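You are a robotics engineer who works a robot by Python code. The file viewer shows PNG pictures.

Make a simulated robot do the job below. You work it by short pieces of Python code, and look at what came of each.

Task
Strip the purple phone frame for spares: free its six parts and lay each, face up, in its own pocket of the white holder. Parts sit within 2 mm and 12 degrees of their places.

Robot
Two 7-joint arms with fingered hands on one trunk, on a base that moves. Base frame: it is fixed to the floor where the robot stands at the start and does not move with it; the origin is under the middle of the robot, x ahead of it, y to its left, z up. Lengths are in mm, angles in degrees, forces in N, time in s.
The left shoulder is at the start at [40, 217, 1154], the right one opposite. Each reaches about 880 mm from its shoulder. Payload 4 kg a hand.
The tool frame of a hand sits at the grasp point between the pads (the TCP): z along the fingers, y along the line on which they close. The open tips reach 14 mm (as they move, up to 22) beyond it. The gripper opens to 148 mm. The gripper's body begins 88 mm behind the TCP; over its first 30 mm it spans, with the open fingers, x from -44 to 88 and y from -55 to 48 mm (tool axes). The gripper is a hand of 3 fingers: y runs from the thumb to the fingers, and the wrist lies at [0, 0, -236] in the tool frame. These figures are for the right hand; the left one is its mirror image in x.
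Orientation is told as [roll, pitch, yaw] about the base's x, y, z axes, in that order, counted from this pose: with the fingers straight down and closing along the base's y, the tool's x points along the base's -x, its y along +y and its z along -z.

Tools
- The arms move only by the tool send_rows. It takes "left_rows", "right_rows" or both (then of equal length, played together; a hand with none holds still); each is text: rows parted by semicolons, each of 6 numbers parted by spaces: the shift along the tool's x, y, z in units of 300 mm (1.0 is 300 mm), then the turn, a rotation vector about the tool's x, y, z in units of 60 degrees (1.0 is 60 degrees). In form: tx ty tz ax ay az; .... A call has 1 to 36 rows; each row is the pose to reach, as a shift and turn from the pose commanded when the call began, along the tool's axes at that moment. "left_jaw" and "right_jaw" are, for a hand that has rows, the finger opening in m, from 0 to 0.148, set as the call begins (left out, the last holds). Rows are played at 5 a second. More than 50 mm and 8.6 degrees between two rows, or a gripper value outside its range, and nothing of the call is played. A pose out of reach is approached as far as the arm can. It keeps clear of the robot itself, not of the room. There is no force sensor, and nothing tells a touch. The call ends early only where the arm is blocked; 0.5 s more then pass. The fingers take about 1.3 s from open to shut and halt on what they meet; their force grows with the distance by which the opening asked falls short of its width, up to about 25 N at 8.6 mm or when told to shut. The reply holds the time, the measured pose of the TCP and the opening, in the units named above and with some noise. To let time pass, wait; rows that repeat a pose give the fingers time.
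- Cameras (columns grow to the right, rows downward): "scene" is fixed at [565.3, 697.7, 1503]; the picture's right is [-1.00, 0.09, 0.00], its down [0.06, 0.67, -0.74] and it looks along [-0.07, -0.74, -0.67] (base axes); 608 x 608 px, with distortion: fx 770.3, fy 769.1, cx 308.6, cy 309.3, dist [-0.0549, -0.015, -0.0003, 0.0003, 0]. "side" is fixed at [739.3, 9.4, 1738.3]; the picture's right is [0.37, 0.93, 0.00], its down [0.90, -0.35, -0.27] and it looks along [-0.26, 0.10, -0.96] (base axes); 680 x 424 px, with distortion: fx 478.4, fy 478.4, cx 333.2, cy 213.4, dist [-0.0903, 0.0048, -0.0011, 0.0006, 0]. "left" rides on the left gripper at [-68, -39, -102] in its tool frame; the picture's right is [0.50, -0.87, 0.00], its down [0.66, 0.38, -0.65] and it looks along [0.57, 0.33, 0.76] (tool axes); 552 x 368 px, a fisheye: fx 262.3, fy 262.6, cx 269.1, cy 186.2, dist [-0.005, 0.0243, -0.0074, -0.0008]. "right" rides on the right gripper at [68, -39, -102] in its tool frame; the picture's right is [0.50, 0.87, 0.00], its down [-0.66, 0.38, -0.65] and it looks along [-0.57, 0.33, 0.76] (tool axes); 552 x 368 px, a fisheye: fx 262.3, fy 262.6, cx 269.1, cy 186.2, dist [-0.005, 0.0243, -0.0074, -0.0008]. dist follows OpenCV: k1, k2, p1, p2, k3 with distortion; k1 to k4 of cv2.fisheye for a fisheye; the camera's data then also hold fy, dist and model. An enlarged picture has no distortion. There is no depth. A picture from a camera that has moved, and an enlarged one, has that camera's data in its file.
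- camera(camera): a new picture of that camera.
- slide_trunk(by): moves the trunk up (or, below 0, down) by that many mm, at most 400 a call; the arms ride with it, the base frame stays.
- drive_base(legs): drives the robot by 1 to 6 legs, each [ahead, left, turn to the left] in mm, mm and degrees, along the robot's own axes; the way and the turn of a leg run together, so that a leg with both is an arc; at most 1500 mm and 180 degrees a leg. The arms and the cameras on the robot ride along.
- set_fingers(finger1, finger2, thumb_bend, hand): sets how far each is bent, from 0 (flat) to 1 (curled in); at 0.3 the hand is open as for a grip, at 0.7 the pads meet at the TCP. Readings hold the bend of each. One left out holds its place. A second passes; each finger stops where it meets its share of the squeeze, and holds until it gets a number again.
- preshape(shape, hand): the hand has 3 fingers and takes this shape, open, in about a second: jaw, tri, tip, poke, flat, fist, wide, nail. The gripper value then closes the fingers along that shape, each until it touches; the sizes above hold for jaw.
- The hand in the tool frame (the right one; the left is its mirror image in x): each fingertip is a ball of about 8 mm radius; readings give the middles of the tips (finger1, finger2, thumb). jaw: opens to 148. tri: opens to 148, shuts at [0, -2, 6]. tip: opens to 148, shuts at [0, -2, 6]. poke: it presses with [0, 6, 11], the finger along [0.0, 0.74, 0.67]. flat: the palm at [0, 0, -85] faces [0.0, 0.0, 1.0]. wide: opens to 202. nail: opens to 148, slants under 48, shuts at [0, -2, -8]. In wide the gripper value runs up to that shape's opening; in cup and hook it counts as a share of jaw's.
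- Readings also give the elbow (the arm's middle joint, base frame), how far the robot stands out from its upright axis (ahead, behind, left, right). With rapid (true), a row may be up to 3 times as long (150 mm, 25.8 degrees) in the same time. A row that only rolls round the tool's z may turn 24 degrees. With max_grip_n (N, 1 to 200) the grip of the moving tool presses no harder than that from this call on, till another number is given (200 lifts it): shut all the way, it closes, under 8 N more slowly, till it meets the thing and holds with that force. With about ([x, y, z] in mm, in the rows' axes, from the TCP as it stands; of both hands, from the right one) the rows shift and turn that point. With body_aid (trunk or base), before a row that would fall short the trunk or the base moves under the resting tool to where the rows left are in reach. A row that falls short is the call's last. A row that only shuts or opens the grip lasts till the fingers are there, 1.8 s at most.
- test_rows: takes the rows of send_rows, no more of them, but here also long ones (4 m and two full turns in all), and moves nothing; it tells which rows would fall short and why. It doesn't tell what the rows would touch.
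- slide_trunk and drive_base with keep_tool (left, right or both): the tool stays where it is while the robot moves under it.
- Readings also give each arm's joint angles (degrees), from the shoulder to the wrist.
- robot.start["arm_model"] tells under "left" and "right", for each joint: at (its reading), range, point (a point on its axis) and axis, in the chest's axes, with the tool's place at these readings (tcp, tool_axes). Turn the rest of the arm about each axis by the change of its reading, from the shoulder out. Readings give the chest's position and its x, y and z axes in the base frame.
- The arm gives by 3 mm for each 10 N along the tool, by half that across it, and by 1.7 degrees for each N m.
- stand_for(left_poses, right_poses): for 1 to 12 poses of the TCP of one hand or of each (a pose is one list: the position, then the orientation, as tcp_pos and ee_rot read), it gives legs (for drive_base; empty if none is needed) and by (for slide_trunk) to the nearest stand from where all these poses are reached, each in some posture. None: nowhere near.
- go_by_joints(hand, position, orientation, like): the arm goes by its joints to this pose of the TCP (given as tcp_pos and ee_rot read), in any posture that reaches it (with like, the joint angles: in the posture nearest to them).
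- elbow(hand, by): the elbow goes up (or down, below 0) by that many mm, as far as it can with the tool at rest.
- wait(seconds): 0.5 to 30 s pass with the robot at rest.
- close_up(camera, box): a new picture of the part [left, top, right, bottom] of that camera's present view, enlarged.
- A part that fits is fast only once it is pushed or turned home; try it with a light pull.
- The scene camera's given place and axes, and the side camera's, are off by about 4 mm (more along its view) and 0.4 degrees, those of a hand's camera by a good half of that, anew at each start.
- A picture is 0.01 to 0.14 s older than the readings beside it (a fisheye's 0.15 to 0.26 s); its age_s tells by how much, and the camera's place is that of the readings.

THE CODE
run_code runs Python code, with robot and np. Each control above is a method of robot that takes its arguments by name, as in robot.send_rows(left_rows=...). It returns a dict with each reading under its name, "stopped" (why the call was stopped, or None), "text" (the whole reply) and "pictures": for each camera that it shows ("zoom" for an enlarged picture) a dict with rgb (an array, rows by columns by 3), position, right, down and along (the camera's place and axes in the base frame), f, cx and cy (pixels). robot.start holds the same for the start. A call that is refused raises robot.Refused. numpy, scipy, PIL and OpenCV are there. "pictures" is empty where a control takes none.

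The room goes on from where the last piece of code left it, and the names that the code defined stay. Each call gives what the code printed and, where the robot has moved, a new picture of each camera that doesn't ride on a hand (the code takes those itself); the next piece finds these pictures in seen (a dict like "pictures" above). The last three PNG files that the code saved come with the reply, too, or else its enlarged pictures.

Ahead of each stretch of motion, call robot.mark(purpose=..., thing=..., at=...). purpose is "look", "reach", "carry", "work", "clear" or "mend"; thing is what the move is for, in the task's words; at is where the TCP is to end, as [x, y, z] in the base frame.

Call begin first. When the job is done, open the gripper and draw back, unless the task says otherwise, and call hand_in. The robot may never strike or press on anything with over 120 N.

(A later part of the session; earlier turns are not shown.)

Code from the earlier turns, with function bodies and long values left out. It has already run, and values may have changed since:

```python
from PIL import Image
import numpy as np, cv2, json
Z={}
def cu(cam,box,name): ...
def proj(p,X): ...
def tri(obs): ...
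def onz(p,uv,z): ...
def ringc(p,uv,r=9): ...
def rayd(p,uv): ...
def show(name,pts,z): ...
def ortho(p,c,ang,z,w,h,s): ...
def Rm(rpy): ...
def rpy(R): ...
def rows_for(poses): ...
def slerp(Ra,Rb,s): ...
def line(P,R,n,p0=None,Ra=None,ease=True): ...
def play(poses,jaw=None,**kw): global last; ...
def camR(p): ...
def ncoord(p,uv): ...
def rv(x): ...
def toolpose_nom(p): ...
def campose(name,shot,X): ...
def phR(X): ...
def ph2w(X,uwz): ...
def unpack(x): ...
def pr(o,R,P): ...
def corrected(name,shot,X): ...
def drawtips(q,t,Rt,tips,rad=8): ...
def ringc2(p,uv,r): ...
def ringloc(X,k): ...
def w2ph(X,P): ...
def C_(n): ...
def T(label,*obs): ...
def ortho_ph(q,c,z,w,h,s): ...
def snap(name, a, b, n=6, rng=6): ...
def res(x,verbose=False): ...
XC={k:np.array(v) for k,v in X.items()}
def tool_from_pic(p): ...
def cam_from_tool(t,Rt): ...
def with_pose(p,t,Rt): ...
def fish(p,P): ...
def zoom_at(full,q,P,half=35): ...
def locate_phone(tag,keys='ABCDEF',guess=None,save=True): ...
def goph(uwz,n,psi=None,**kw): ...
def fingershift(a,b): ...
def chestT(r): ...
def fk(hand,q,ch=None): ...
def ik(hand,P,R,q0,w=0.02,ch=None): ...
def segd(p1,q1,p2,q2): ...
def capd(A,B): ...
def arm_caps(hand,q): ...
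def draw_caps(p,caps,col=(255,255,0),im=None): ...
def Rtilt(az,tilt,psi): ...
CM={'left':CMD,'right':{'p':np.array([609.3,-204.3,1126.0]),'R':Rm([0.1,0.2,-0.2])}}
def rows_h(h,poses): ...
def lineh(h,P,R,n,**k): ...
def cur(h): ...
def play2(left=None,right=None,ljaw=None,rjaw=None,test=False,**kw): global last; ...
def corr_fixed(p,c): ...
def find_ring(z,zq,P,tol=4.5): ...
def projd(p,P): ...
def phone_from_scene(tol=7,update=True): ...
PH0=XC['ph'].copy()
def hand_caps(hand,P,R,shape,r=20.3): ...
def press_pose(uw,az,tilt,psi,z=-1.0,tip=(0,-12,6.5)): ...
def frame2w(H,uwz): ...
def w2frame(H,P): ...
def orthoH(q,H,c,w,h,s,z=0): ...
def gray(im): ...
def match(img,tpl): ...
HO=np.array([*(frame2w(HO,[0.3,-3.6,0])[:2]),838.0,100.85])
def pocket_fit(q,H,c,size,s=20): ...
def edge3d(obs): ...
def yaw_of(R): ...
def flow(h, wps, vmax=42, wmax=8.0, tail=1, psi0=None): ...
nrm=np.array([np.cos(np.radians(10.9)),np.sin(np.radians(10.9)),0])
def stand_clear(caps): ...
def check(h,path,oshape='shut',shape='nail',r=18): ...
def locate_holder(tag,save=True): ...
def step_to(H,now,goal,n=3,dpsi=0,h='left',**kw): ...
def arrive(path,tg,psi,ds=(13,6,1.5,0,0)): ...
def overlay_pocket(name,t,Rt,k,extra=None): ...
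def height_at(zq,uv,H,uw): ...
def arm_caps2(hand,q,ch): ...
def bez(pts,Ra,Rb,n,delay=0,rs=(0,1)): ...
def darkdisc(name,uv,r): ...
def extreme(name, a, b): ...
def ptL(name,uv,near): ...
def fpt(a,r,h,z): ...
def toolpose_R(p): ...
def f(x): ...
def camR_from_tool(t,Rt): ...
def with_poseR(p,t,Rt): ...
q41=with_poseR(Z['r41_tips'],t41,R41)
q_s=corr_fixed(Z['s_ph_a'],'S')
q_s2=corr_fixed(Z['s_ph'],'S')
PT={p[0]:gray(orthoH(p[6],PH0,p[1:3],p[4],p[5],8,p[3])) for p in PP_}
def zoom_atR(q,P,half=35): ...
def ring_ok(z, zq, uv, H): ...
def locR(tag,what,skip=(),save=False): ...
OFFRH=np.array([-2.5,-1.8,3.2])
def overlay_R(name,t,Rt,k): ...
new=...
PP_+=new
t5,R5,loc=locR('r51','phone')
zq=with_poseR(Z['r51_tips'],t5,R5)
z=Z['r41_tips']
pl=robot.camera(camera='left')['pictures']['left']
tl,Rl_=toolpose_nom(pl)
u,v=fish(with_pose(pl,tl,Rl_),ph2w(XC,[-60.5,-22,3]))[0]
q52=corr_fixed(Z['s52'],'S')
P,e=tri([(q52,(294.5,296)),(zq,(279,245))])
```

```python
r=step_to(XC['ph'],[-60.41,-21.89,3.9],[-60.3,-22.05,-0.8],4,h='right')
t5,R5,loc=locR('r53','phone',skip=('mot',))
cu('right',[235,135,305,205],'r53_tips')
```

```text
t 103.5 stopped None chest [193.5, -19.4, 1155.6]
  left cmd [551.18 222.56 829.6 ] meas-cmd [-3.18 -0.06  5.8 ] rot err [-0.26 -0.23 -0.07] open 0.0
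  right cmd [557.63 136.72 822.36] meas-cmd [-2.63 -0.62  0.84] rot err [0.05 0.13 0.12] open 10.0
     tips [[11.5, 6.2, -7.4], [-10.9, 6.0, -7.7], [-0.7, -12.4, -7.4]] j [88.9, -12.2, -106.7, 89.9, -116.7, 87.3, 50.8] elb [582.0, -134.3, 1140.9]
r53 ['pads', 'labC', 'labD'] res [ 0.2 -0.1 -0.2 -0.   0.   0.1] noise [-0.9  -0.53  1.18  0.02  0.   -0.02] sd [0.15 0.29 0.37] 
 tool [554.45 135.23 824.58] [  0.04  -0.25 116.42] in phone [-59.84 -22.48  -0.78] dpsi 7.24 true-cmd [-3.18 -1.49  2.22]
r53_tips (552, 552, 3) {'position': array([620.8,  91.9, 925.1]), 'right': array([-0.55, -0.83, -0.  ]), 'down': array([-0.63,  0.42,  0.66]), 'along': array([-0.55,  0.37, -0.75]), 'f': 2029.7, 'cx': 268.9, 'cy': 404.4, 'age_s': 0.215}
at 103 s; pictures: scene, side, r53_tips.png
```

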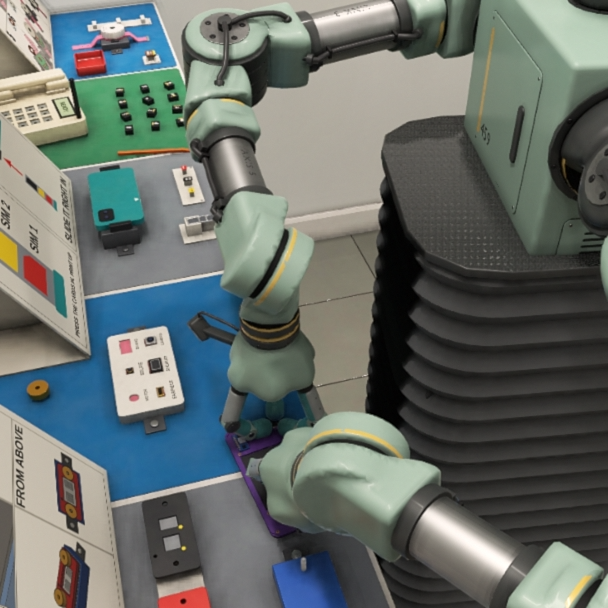

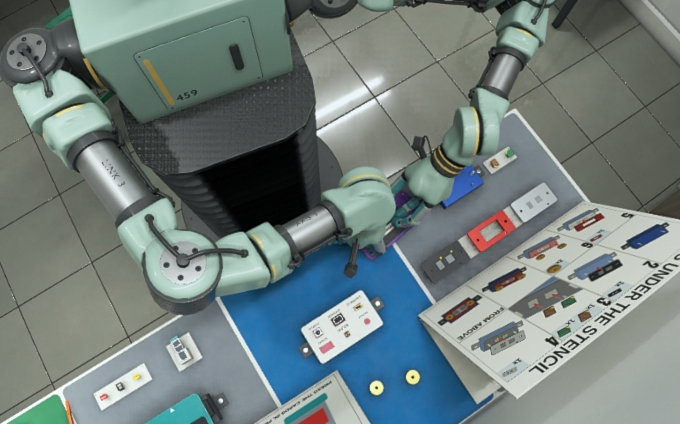

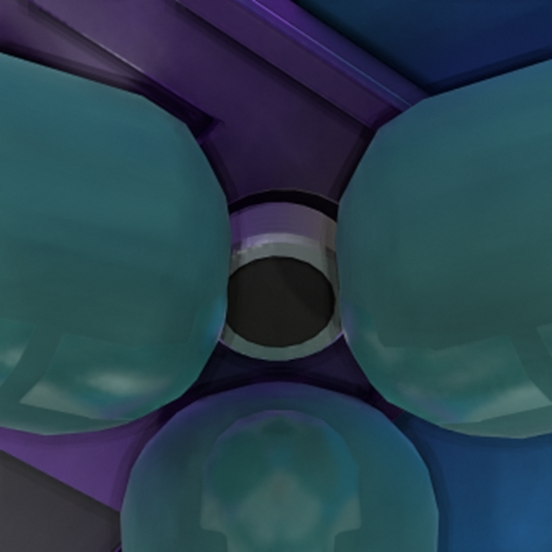

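```python
r=play2(right=[cur('right')],rjaw=0,max_grip_n=8)
t5,R5,loc=locR('r54','phone',skip=('mot',));GR=(loc,rpy(R5)[2]-XC['ph'][3]);T54=(t5,R5)
cu('right',[235,135,305,205],'r54_tips')
Pr,Rr=cur('right')
robot.mark(purpose='work',thing='motor (pull it free)',at=[float(x) for x in Pr+[0,0,14]])
r=play2(right=[(Pr+[0,0,d],Rr) for d in (0,1.5,3,4.5,6,8,11,14,14)])
t5,R5,loc=locR('r55','phone',skip=('mot',))
cu('right',[235,135,305,205],'r55_tips')
cu('scene',[245,395,305,455],'s55')
```

```text
t 104.6 stopped None chest [193.5, -19.3, 1155.6]
  left cmd [551.18 222.56 829.6 ] meas-cmd [-3.18 -0.06  5.7 ] rot err [-0.26 -0.23 -0.07] open 0.0
  right cmd [557.63 136.72 822.36] meas-cmd [-2.53 -0.32  0.74] rot err [0.05 0.13 0.12] open 3.4
     tips [[9.5, 6.1, -8.4], [-8.0, 6.3, -8.5], [0.2, -9.7, -8.0]] j [88.9, -12.3, -106.7, 89.9, -116.7, 87.3, 50.7] elb [582.0, -134.3, 1140.9]
r54 ['pads', 'labD', 'A'] res [ 0.5 -1.  -0.  -0.3 -0.3  0.7] noise [-0.97 -0.53  1.1   0.01 -0.02  0.  ] sd [0.11 0.28 0.38] 
 tool [554.56 135.48 824.5 ] [  0.03  -0.22 116.47] in phone [-59.64 -22.29  -0.86] dpsi 7.29 true-cmd [-3.07 -1.23  2.14]
r54_tips (552, 552, 3) {'position': array([621. ,  92.2, 925.1]), 'right': array([-0.55, -0.83, -0.  ]), 'down': array([-0.63,  0.42,  0.66]), 'along': array([-0.55,  0.36, -0.75]), 'f': 2029.7, 'cx': 268.9, 'cy': 404.4, 'age_s': 0.201}
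t 106.8 stopped None chest [193.5, -19.5, 1155.6]
  left cmd [551.18 222.56 829.6 ] meas-cmd [-3.18 -0.06  5.8 ] rot err [-0.26 -0.23 -0.07] open 0.0
  right cmd [557.63 136.72 836.36] meas-cmd [-1.03  0.38  1.54] rot err [0.05 0.13 0.12] open 3.7
     tips [[9.5, 6.1, -7.6], [-8.1, 3.4, -8.0], [0.2, -9.7, -8.0]] j [90.4, -12.1, -105.6, 90.4, -115.7, 88.2, 50.3] elb [581.0, -136.3, 1152.4]
r55 ['A'] res [-0.  0.] noise [-1.16 -0.06  0.89  0.   -0.    0.01] sd [0.23 0.66 0.99] 
 tool [555.28 135.97 838.85] [  0.05  -0.1  116.45] in phone [-59.41 -21.45  13.49] dpsi 7.26 true-cmd [-2.35 -0.74  2.49]
r55_tips (552, 552, 3) {'position': array([621.8,  92.4, 939.8]), 'right': array([-0.55, -0.83, -0.  ]), 'down': array([-0.63,  0.42,  0.66]), 'along': array([-0.55,  0.36, -0.76]), 'f': 2029.7, 'cx': 268.9, 'cy': 404.4, 'age_s': 0.204}
s55 (608, 608, 3) {'position': array([ 565.3,  697.7, 1503. ]), 'right': array([-1.  ,  0.09,  0.  ]), 'down': array([ 0.06,  0.67, -0.74]), 'along': array([-0.07, -0.74, -0.67]), 'f': 7748.2, 'cx': 642.7, 'cy': -863.9, 'age_s': 0.113}
at 107 s; pictures: scene, side, r54_tips.png, r55_tips.png, s55.png
```

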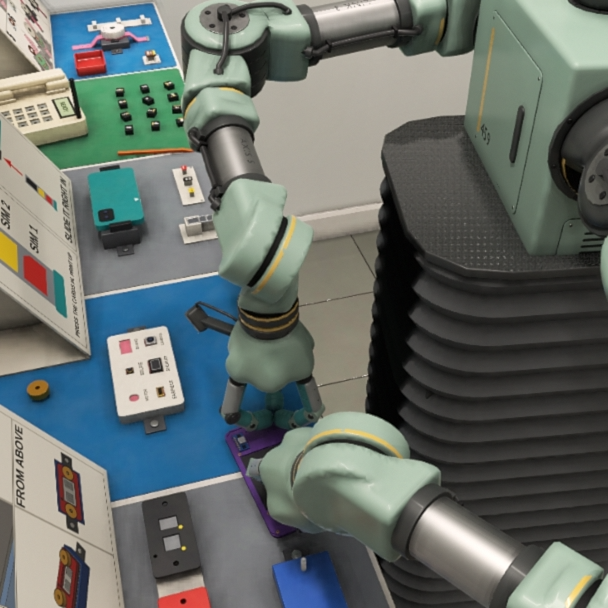

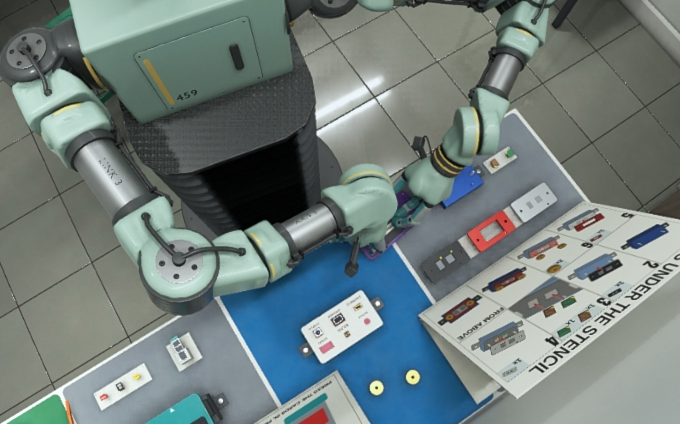

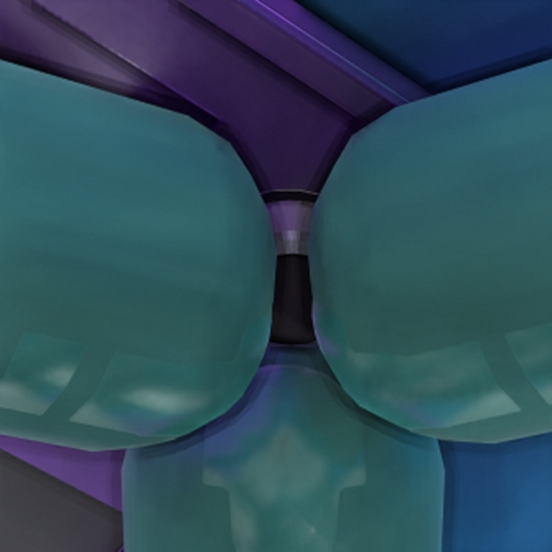

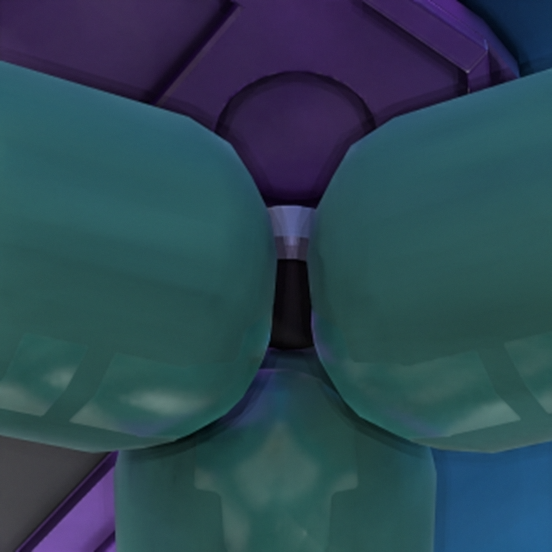

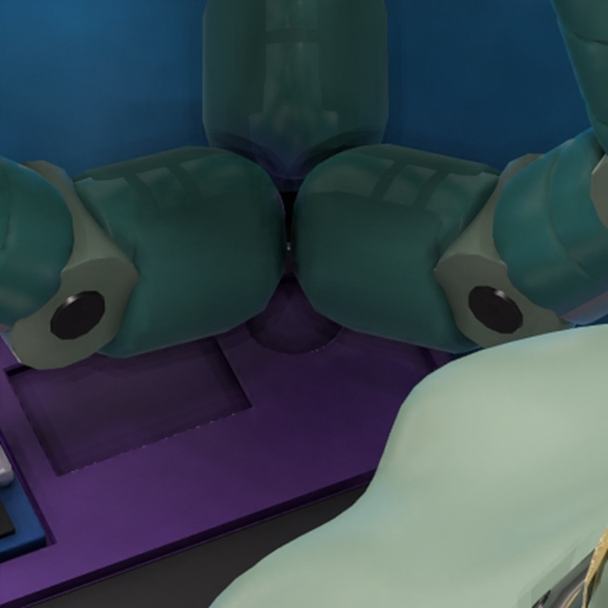

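```python
def intool(name,uv,h):
    o,R=camR_from_tool(np.zeros(3),np.eye(3));d=R@np.r_[ncoord(Z[name],uv),1];return o+d*(-h-o[2])/d[2]
print('at grasp',intool('r54_tips',(288,299),4.1),'by seat',T54[1].T@(ph2w(XC,[-60.25,-22.1,3.25])-T54[0]),'now',intool('r55_tips',(290,304),4.1))
mt=intool('r55_tips',(290,304),4.1)
psi=100.;off=Rm([0,0,psi])@np.r_[mt[:2],0]
goal=w2frame(HO,frame2w(HO,[44,15.5,0])-off)[:2];print(goal)
tg=frame2w(HO,[*goal,4])-OFFRH
path=arrive(flow('right',[(CM['right']['p']+[14,-8,22],115),([640,108,872],108),(tg+[0,0,14],psi)],tail=0),tg,psi)
check('right',path,r=11)
robot.mark(purpose='carry',thing='motor',at=[float(x) for x in frame2w(HO,[*goal,0])])
r=play2(right=path)
t5,R5,loc=locR('r56','holder',save=True)
cu('right',[235,135,305,205],'r56_tips');overlay_R('r56_tips',t5,R5,'mot')
```

```text
at grasp [ 0.9 -0.  -4.1] by seat [ 0.62 -0.11 -4.11] now [ 0.63  0.3  -4.1 ]
[44.62 15.81]
11 rows; other hand [33, 50, 70, 83, 101, 116, 123, 123, 122, 122, 122] 
 stands [134, 126, 104, 86, 73, 53, 43, 40, 38, 37, 37] ik 0 q [  89.  -10. -106.   58. -109.   90.   30.]
t 109.6 stopped None chest [193.9, -19.7, 1155.6]
  left cmd [551.18 222.56 829.6 ] meas-cmd [-3.08 -0.26  5.8 ] rot err [-0.26 -0.23 -0.07] open 0.0
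  right cmd [716.92  90.11 838.8 ] meas-cmd [-2.72  0.79  2.3 ] rot err [-0.08 -0.12  0.3 ] open 3.3
     tips [[9.0, 5.1, -7.9], [-8.0, 5.0, -8.0], [0.2, -9.7, -8.0]] j [89.7, -9.2, -106.9, 60.8, -108.6, 89.5, 32.4] elb [583.3, -152.2, 1146.5]
r56 ['camL', 'camR', 'spkL', 'earR', 'brdL', 'brdR', 'selL', 'selR'] res [ 0.1 -0.3  0.3  0.2  0.  -0.3 -0.2  0.  -0.2  0.2 -0.1  0.1 -0.  -0.2  0.2  0.1] noise [-0.64 -1.59 -0.39  0.    0.01  0.03] sd [0.05 0.03 0.09] 
 tool [714.06  89.59 840.68] [ -0.13   0.19 100.5 ] in holder [45.94 15.71  2.68] dpsi -0.45 true-cmd [-2.85 -0.52  1.88]
r56_tips (552, 552, 3) {'position': array([765.1,  31.7, 943.4]), 'right': array([-0.76, -0.65, -0.  ]), 'down': array([-0.49,  0.58,  0.65]), 'along': array([-0.42,  0.5 , -0.76]), 'f': 2029.7, 'cx': 268.9, 'cy': 404.4, 'age_s': 0.192}
at 110 s; pictures: scene, side, r56.png, r56_tips.png
```

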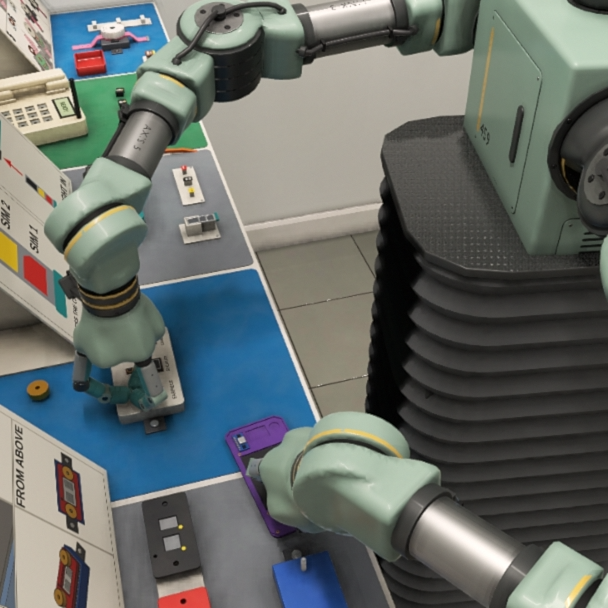

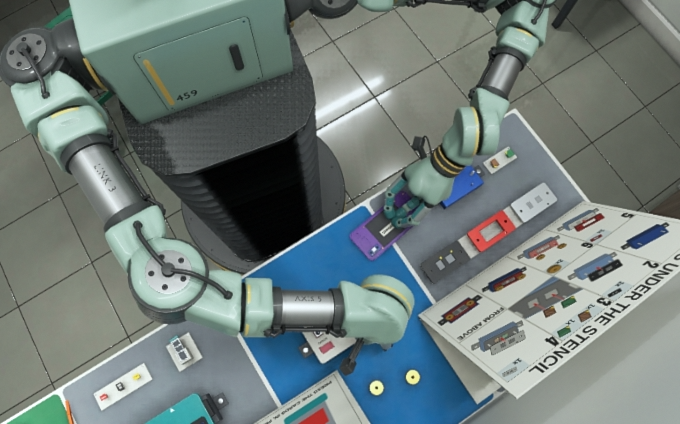

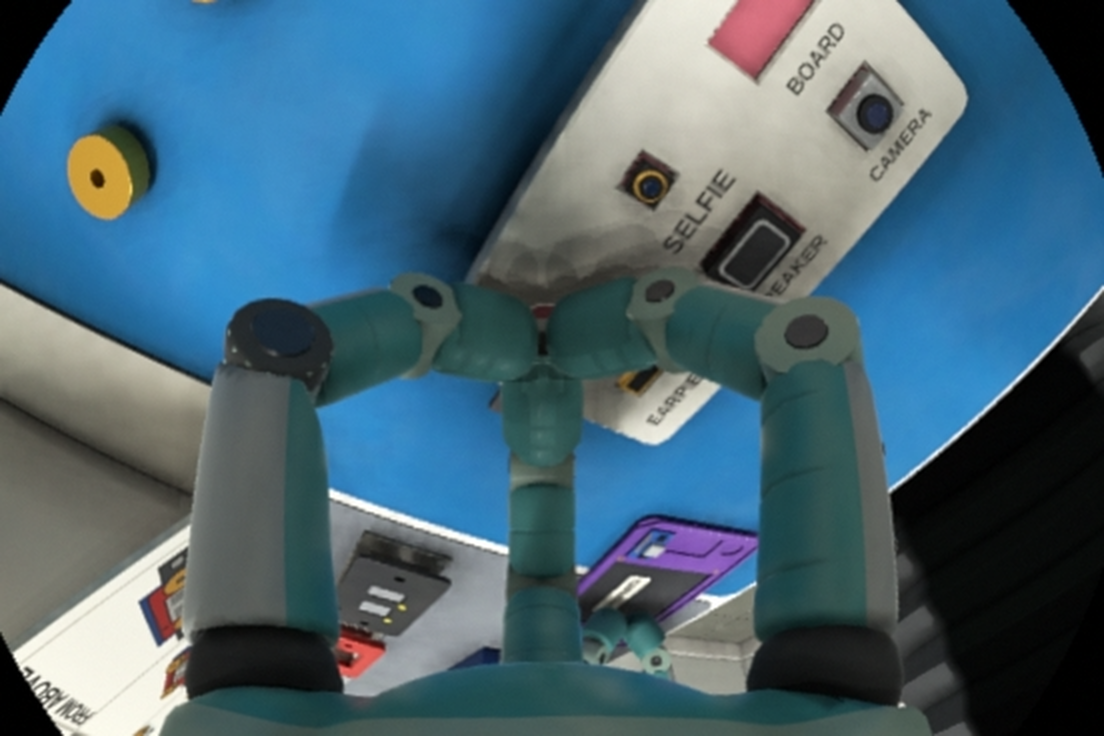

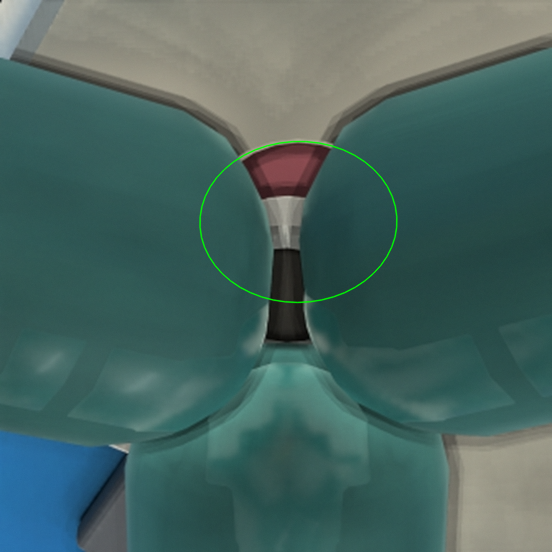

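```python
mt=intool('r56_tips',(286,295),4.1);print(mt)
goal=w2frame(HO,frame2w(HO,[44,15.5,0])-R5@np.r_[mt[:2],0])[:2];print(goal)
r=step_to(HO,[45.94,15.71,2.6],[*goal,0.2],3,h='right')
t5,R5,loc=locR('r57','holder')
cu('right',[235,135,305,205],'r57_tips');overlay_R('r57_tips',t5,R5,'mot')
```

```text
[ 1.11 -0.27 -4.1 ]
[45.11 15.24]
t 110.8 stopped None chest [193.9, -19.6, 1155.6]
  left cmd [551.18 222.56 829.6 ] meas-cmd [-3.18 -0.06  5.7 ] rot err [-0.26 -0.23 -0.07] open 0.0
  right cmd [716.61  89.21 836.4 ] meas-cmd [-2.11  0.19  2.  ] rot err [-0.08 -0.12  0.3 ] open 3.3
     tips [[9.0, 5.1, -7.9], [-8.0, 5.0, -8.0], [0.2, -9.7, -8.0]] j [89.5, -9.0, -107.0, 61.1, -108.7, 89.2, 32.6] elb [584.1, -149.8, 1149.0]
r57 ['camL', 'camR', 'spkL', 'earR', 'brdL', 'brdR', 'selL', 'selR'] res [ 0.  -0.4  0.5  0.1  0.  -0.7 -0.   0.2 -0.1  0.4 -0.   0.4 -0.2 -0.1 -0.2 -0.1] noise [-0.79 -1.29 -0.14  0.01  0.02  0.1 ] sd [0.05 0.02 0.09] 
 tool [713.99  87.84 838.03] [ -0.1    0.2  100.47] in holder [44.23 15.3   0.03] dpsi -0.48 true-cmd [-2.63 -1.38  1.63]
r57_tips (552, 552, 3) {'position': array([765.1,  29.6, 940.5]), 'right': array([-0.76, -0.65,  0.  ]), 'down': array([-0.49,  0.58,  0.65]), 'along': array([-0.42,  0.5 , -0.76]), 'f': 2029.7, 'cx': 268.9, 'cy': 404.4, 'age_s': 0.194}
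at 111 s; pictures: scene, side, r57_tips.png
```

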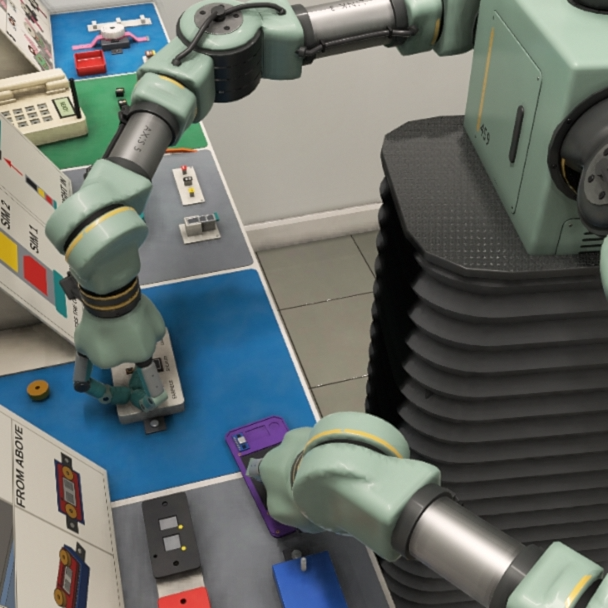

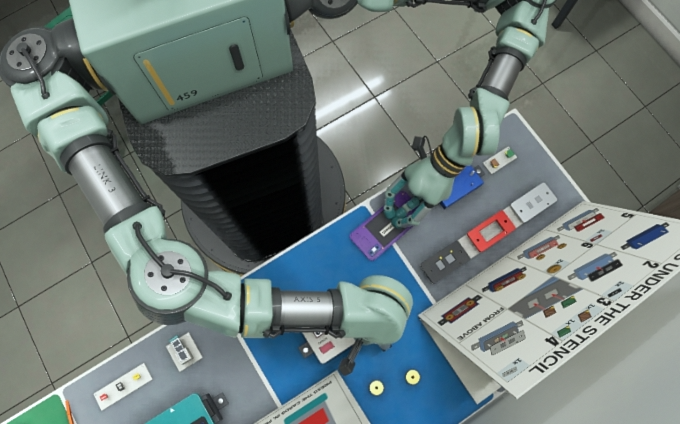

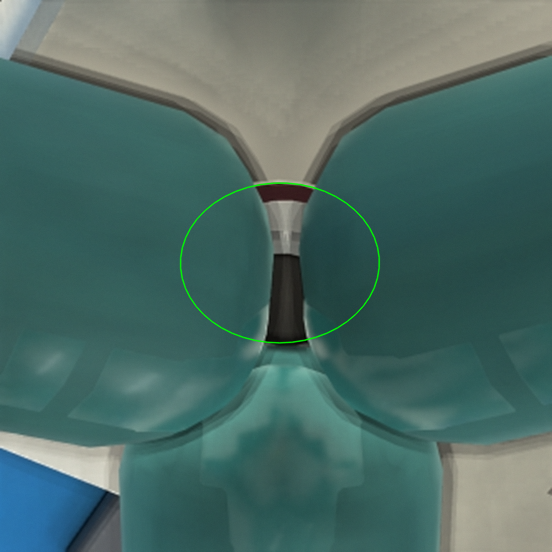

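```python
r=step_to(HO,[44.23,15.3,0.0],[44.55,15.4,-2.4],3,h='right')
t5,R5,loc=locR('r58','holder')
cu('right',[235,135,305,205],'r58_tips');overlay_R('r58_tips',t5,R5,'mot')
```

```text
t 111.5 stopped None chest [193.9, -19.6, 1155.6]
  left cmd [551.18 222.56 829.6 ] meas-cmd [-3.08 -0.26  5.6 ] rot err [-0.26 -0.23 -0.07] open 0.0
  right cmd [716.65  89.55 834.  ] meas-cmd [-2.05 -0.35  3.2 ] rot err [-0.08 -0.12  0.3 ] open 3.3
     tips [[9.0, 5.1, -7.9], [-8.0, 5.0, -8.0], [0.2, -9.7, -8.0]] j [89.4, -9.0, -107.1, 61.0, -108.8, 89.1, 32.6] elb [588.7, -153.2, 1142.9]
r58 ['camL', 'camR', 'spkL', 'earR', 'brdL', 'brdR', 'selL', 'selR'] res [-0.  -0.2  0.1  0.1  0.  -0.4 -0.   0.6 -0.   0.4  0.   0.1 -0.2 -0.4  0.1 -0.1] noise [-0.8  -0.97  0.92  0.11  0.06  0.04] sd [0.05 0.02 0.09] 
 tool [713.97  87.73 837.75] [ -0.12   0.19 100.5 ] in holder [44.13 15.26 -0.25] dpsi -0.45 true-cmd [-2.68 -1.82  3.75]
r58_tips (552, 552, 3) {'position': array([765.1,  29.4, 939.3]), 'right': array([-0.76, -0.65,  0.  ]), 'down': array([-0.49,  0.58,  0.65]), 'along': array([-0.42,  0.49, -0.76]), 'f': 2029.7, 'cx': 268.9, 'cy': 404.4, 'age_s': 0.212}
at 112 s; pictures: scene, side, r58_tips.png
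```

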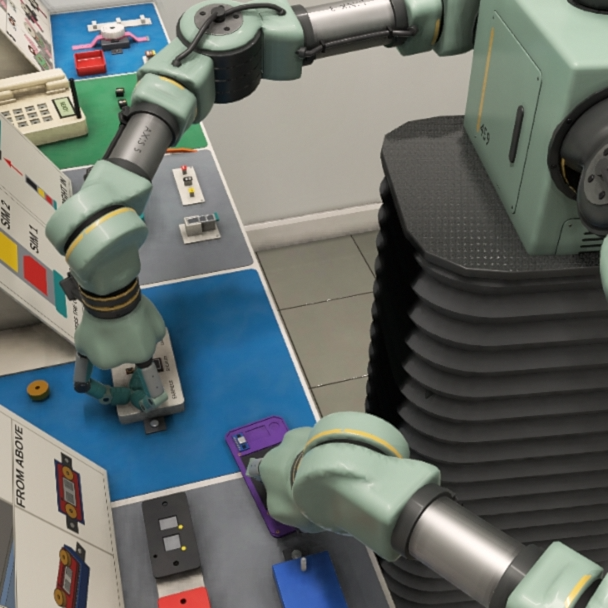

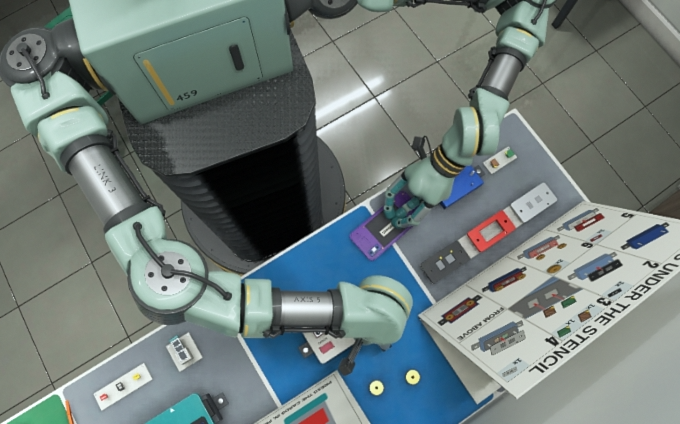

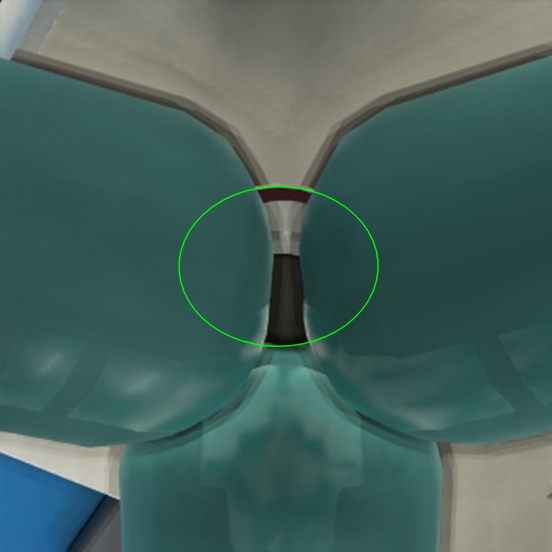

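```python
d=frame2w(HO,[0.2,0.1,-1.3])-frame2w(HO,[0,0,0])
r=play2(right=[(CM['right']['p']+d,CM['right']['R'])]*3)
t5,R5,loc=locR('r59','holder')
cu('right',[235,135,305,205],'r59_tips');overlay_R('r59_tips',t5,R5,'mot')
```

```text
t 112.2 stopped None chest [193.9, -19.6, 1155.6]
  left cmd [551.18 222.56 829.6 ] meas-cmd [-2.88 -0.66  5.5 ] rot err [-0.13 -0.3  -0.16] open 0.0
  right cmd [716.71  89.76 832.7 ] meas-cmd [-1.81 -0.66  3.2 ] rot err [-0.06 -0.21  0.3 ] open 3.6
     tips [[9.1, 4.5, -7.9], [-8.0, 5.0, -8.0], [0.2, -9.7, -8.0]] j [89.3, -9.0, -107.1, 60.9, -108.8, 89.0, 32.6] elb [587.2, -153.8, 1142.4]
r59 ['camL', 'camR', 'spkL', 'earR', 'brdL', 'brdR', 'selL', 'selR'] res [-0.1 -0.4  0.2  0.1  0.2 -0.  -0.5 -0.1 -0.   0.3 -0.2 -0.   0.2  0.2  0.2 -0.1] noise [-0.96 -0.88 -0.15 -0.02 -0.02 -0.04] sd [0.05 0.02 0.09] 
 tool [714.13  87.88 835.96] [ -0.12   0.2  100.48] in holder [44.25 15.44 -2.04] dpsi -0.47 true-cmd [-2.58 -1.88  3.26]
r59_tips (552, 552, 3) {'position': array([765.6,  29.3, 938.4]), 'right': array([-0.76, -0.65, -0.  ]), 'down': array([-0.49,  0.58,  0.65]), 'along': array([-0.42,  0.5 , -0.76]), 'f': 2029.7, 'cx': 268.9, 'cy': 404.4, 'age_s': 0.213}
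at 112 s; pictures: scene, side, r59_tips.png
```

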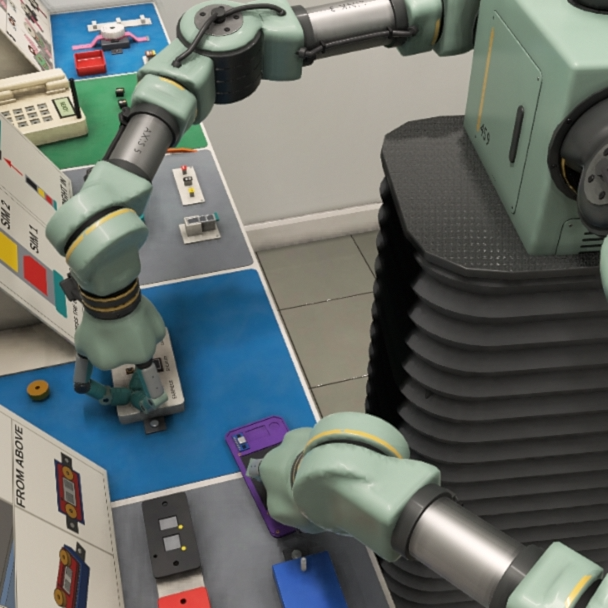

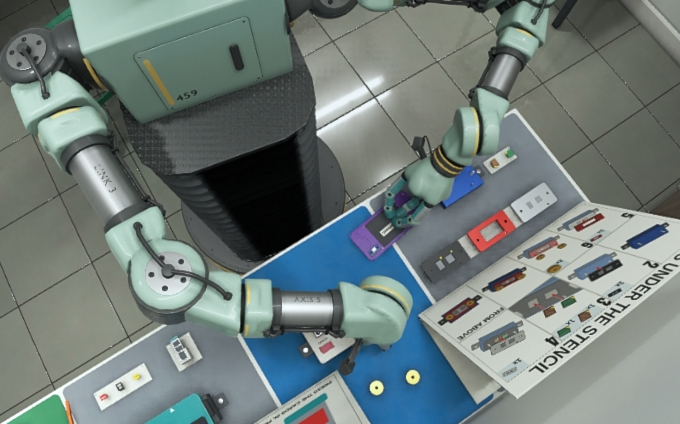

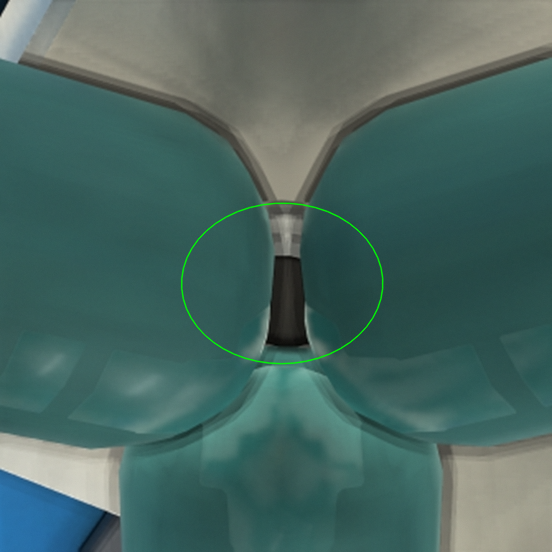

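```python
P0,Rr=cur('right')
robot.mark(purpose='clear',thing='motor',at=[float(x) for x in P0+[0,0,11]])
r=play2(right=[(P0,Rr),(P0+[0,0,2],Rr),(P0+[0,0,11],Rr)],rjaw=11)
cu('right',[235,135,305,205],'r60_tips')
psi=XC['ph'][3]-0.3;OFFRP=np.array([-2.8,-1.5,2.6])
tg=ph2w(XC,[-54.5,18.35,5.5])-OFFRP
path=arrive(flow('right',[(CM['right']['p']+[-14,5,16],101),([650,118,868],105),(tg+[0,0,14],psi)],tail=0),tg,psi)
check('right',path+[(ph2w(XC,[-54.5,18.35,-1]),Rm([0,0,psi]))],r=13)
H=hand_caps('right',frame2w(HO,[-44,12.85,-2]),Rm([0,0,101]),'nail',14)
e0=np.array([772,3,825.]);print('clearance to the measured stand',min(((0.75*(P-e0)[2]-(P-e0)@nrm)/1.25-r_) for a,b,r_ in H for P in (a,b)))
```

```text
t 114.0 stopped None chest [193.9, -19.8, 1155.6]
  left cmd [551.18 222.56 829.6 ] meas-cmd [-3.48 -0.26  7.6 ] rot err [-0.26 -0.23 -0.07] open 0.0
  right cmd [716.71  89.76 843.7 ] meas-cmd [-1.71 -0.96  2.8 ] rot err [-0.06 -0.21  0.3 ] open 11.8
     tips [[10.9, 7.2, -7.4], [-12.1, 6.7, -7.9], [0.7, -13.9, -8.1]] j [90.4, -8.9, -106.8, 61.2, -108.3, 89.9, 32.2] elb [586.4, -154.9, 1150.6]
r60_tips (552, 552, 3) {'position': array([766.5,  28.5, 948.3]), 'right': array([-0.76, -0.65, -0.  ]), 'down': array([-0.49,  0.58,  0.65]), 'along': array([-0.42,  0.5 , -0.76]), 'f': 2029.7, 'cx': 268.9, 'cy': 404.4, 'age_s': 0.216}
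11 rows; other hand [116, 95, 65, 41, 27, 20, 17, 16, 16, 16, 13] 
 stands [51, 72, 79, 88, 95, 97, 94, 91, 91, 91, 91] ik 0 q [  88.  -15. -107.   77. -114.   88.   48.]
clearance to the measured stand 11.458379896013945
at 114 s; pictures: scene, side, r60_tips.png
```

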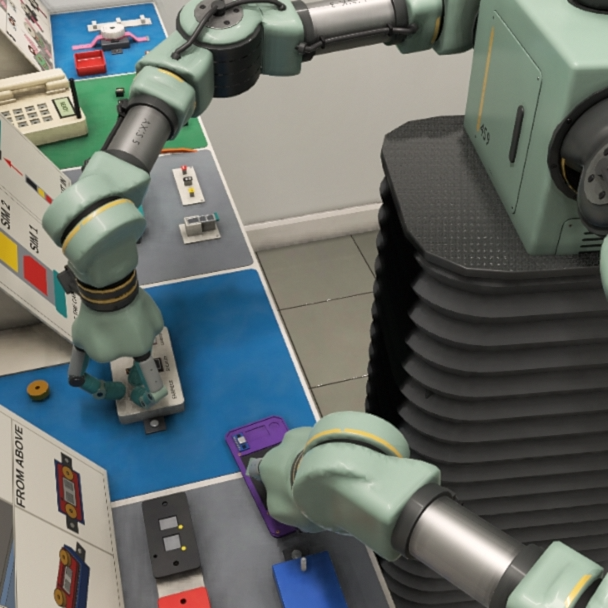

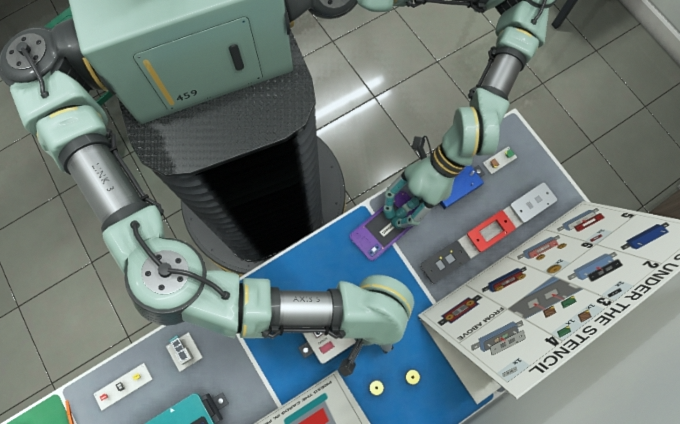

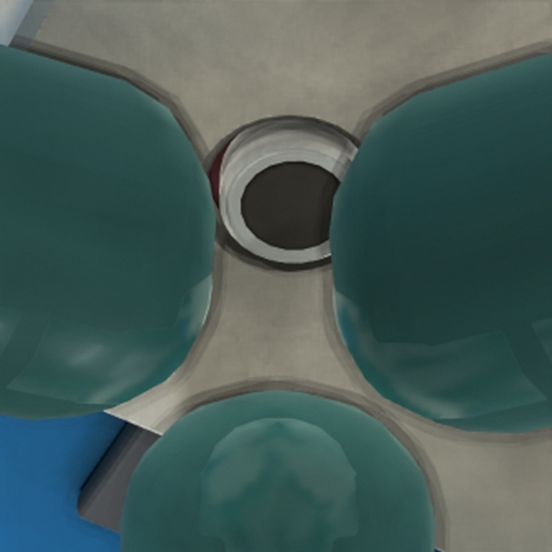

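```python
PP_=[p for p in PP_ if not p[0].startswith('mot')]
robot.mark(purpose='reach',thing='board',at=[float(x) for x in ph2w(XC,[-54.5,18.35,0])])
r=play2(right=path)
t5,R5,loc=locR('r61','phone',save=True)
cu('right',[215,125,325,225],'r61_tips')
cu('scene',[215,400,285,470],'s61')
```

```text
t 116.6 stopped None chest [193.5, -19.2, 1155.6]
  left cmd [551.18 222.56 829.6 ] meas-cmd [-3.58  0.24  7.2 ] rot err [-0.26 -0.23 -0.07] open 0.0
  right cmd [594.06 155.19 828.26] meas-cmd [-1.96 -1.69  1.74] rot err [-0.06  0.19  0.12] open 11.8
     tips [[10.9, 7.2, -7.4], [-12.1, 6.7, -7.9], [0.7, -13.9, -8.1]] j [89.5, -15.1, -106.6, 78.6, -112.7, 87.7, 48.6] elb [575.3, -116.1, 1146.6]
r61 ['labB', 'labC', 'labD', 'B', 'D', 'E', 'F'] res [ 0.5 -0.1 -0.3 -0.3 -0.   0.  -0.2 -0.3 -0.2  0.3  0.   0.3  0.2 -0.1] noise [-0.97 -0.08  0.45  0.14  0.05  0.07] sd [0.11 0.07 0.13] 
 tool [591.24 154.05 831.13] [  0.22  -0.1  109.24] in phone [-54.15  18.45   5.78] dpsi 0.05 true-cmd [-2.82 -1.14  2.88]
r61_tips (552, 552, 3) {'position': array([651.7, 102.9, 932.6]), 'right': array([-0.66, -0.76,  0.  ]), 'down': array([-0.57,  0.5 ,  0.65]), 'along': array([-0.5 ,  0.43, -0.76]), 'f': 1271.1, 'cx': 271.2, 'cy': 333.1, 'age_s': 0.22}
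s61 (608, 608, 3) {'position': array([ 565.3,  697.7, 1503. ]), 'right': array([-1.  ,  0.09,  0.  ]), 'down': array([ 0.06,  0.67, -0.74]), 'along': array([-0.07, -0.74, -0.67]), 'f': 6640.1, 'cx': 810.5, 'cy': -784.2, 'age_s': 0.096}
at 117 s; pictures: scene, side, r61.png, r61_tips.png, s61.png
```

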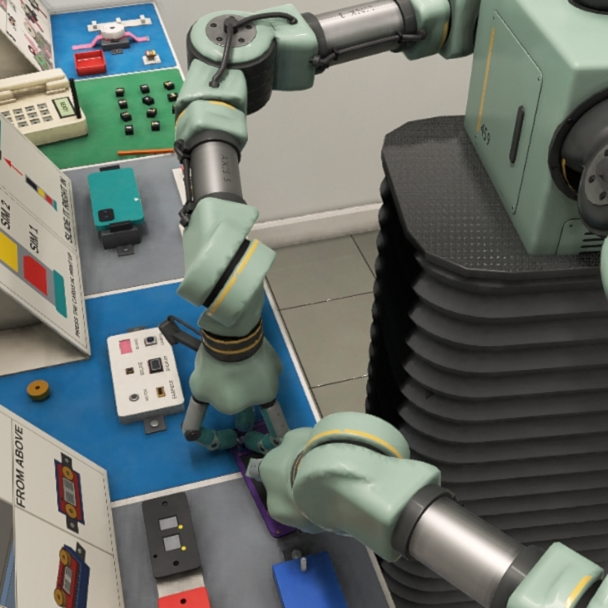

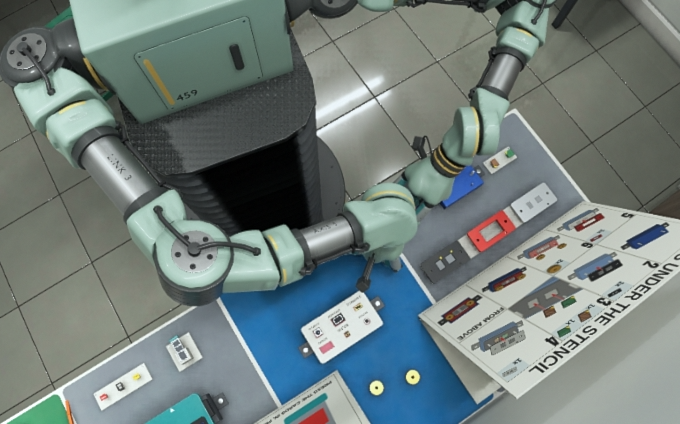

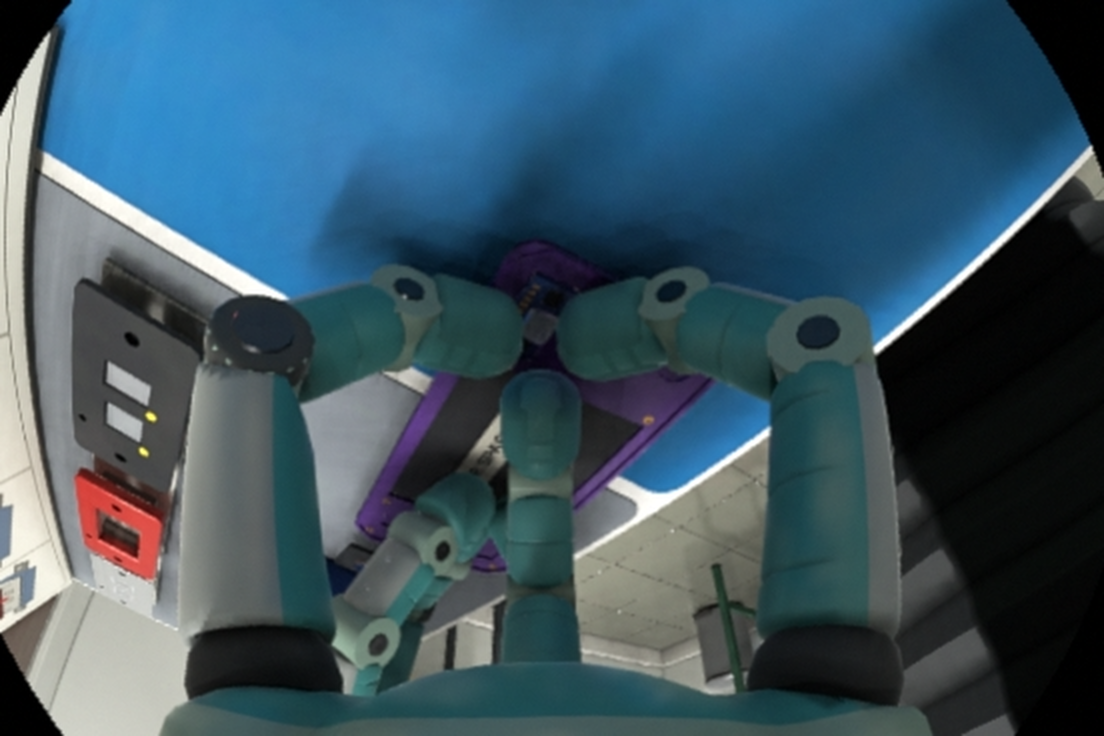

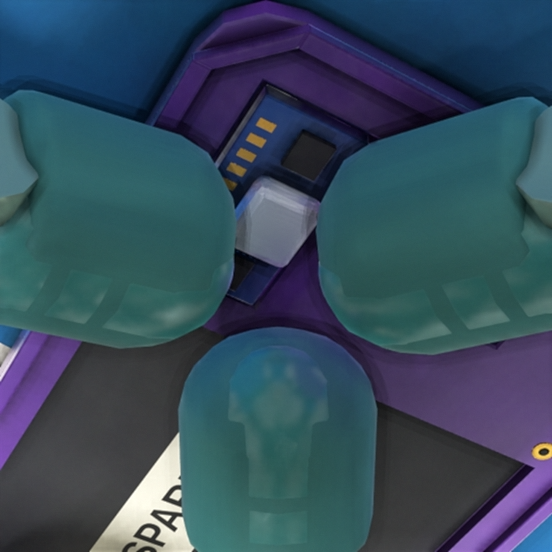

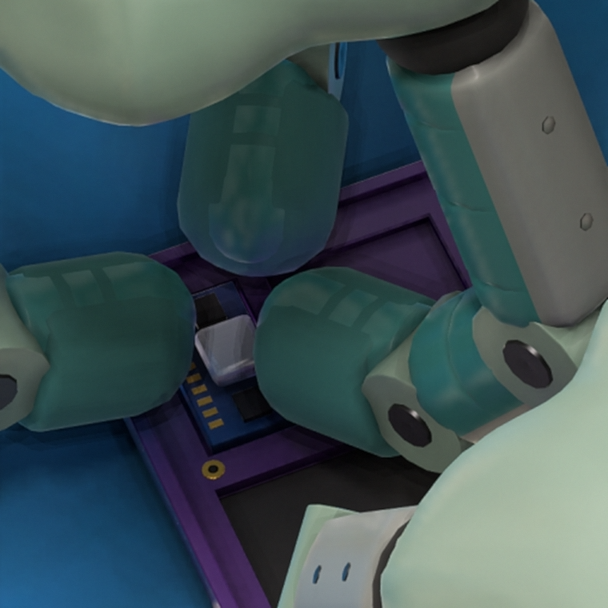

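```python
r=step_to(XC['ph'],[-54.15,18.45,5.6],[-54.45,18.35,-0.6],5,h='right')
t5,R5,loc=locR('r62','phone')
assert abs(loc[0]+54.5)<1 and abs(loc[1]-18.35)<1
dz=float(np.clip(-0.3-loc[2],-1.2,0))
r=play2(right=[(CM['right']['p']+[0,0,dz],CM['right']['R'])]*(3 if dz<0 else 1),rjaw=0,max_grip_n=8)
t5,R5,loc=locR('r63','phone');GR=(loc,rpy(R5)[2]-XC['ph'][3]);T63=(t5,R5)
cu('right',[235,125,305,195],'r63_tips')
cu('scene',[215,400,285,470],'s63')
```

```text
t 117.9 stopped None chest [193.4, -19.3, 1155.6]
  left cmd [551.18 222.56 829.6 ] meas-cmd [-3.58  0.04  7.8 ] rot err [-0.26 -0.23 -0.07] open 0.0
  right cmd [594.06 154.87 822.06] meas-cmd [-1.16 -0.17  1.74] rot err [-0.16  0.16  0.12] open 11.8
     tips [[10.9, 7.2, -7.4], [-12.1, 6.7, -7.9], [0.7, -13.9, -8.1]] j [88.8, -15.2, -107.1, 78.1, -113.1, 87.2, 48.6] elb [575.2, -115.5, 1143.6]
r62 ['labB', 'labC', 'labD', 'B', 'D', 'E', 'F'] res [ 0.6  0.1  0.1  0.  -0.1 -0.2 -0.2 -0.   0.2  0.2 -0.1  0.  -0.2 -0.1] noise [-1.32 -1.26  2.94  0.07  0.05  0.02] sd [0.11 0.07 0.13] 
 tool [592.1  153.5  825.75] [  0.26  -0.04 109.24] in phone [-54.96  19.09   0.39] dpsi 0.05 true-cmd [-1.96 -1.37  3.69]
t 119.2 stopped None chest [193.2, -19.7, 1155.7]
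  left cmd [551.18 222.56 829.6 ] meas-cmd [-3.48 -0.26  7.7 ] rot err [-0.26 -0.23 -0.07] open 0.0
  right cmd [594.06 154.87 821.36] meas-cmd [-1.36 -0.07  2.44] rot err [-0.16  0.16  0.12] open 5.3
     tips [[8.5, 4.9, -7.6], [-7.9, 5.4, -7.7], [0.6, -9.7, -7.6]] j [88.8, -15.2, -107.1, 78.0, -113.0, 87.2, 48.6] elb [575.3, -114.6, 1140.6]
r63 ['labB', 'labC', 'labD', 'B', 'D', 'E', 'F'] res [ 0.4  0.1 -0.1 -0.3  0.3  0.2 -0.2 -0.1  0.2  0.2 -0.1 -0.2 -0.2  0. ] noise [-1.47 -1.28  1.75  0.08  0.06  0.02] sd [0.11 0.07 0.13] 
 tool [591.71 153.48 824.68] [  0.27  -0.07 109.26] in phone [-54.84  18.71  -0.68] dpsi 0.08 true-cmd [-2.35 -1.39  3.32]
r63_tips (552, 552, 3) {'position': array([652.8, 103.6, 924.8]), 'right': array([-0.65, -0.76,  0.  ]), 'down': array([-0.57,  0.5 ,  0.65]), 'along': array([-0.5 ,  0.43, -0.76]), 'f': 2018.8, 'cx': 268.4, 'cy': 482.9, 'age_s': 0.191}
s63 (608, 608, 3) {'position': array([ 565.3,  697.7, 1503. ]), 'right': array([-1.  ,  0.09,  0.  ]), 'down': array([ 0.06,  0.67, -0.74]), 'along': array([-0.07, -0.74, -0.67]), 'f': 6640.1, 'cx': 810.5, 'cy': -784.2, 'age_s': 0.1}
at 119 s; pictures: scene, side, r63_tips.png, s63.png
```

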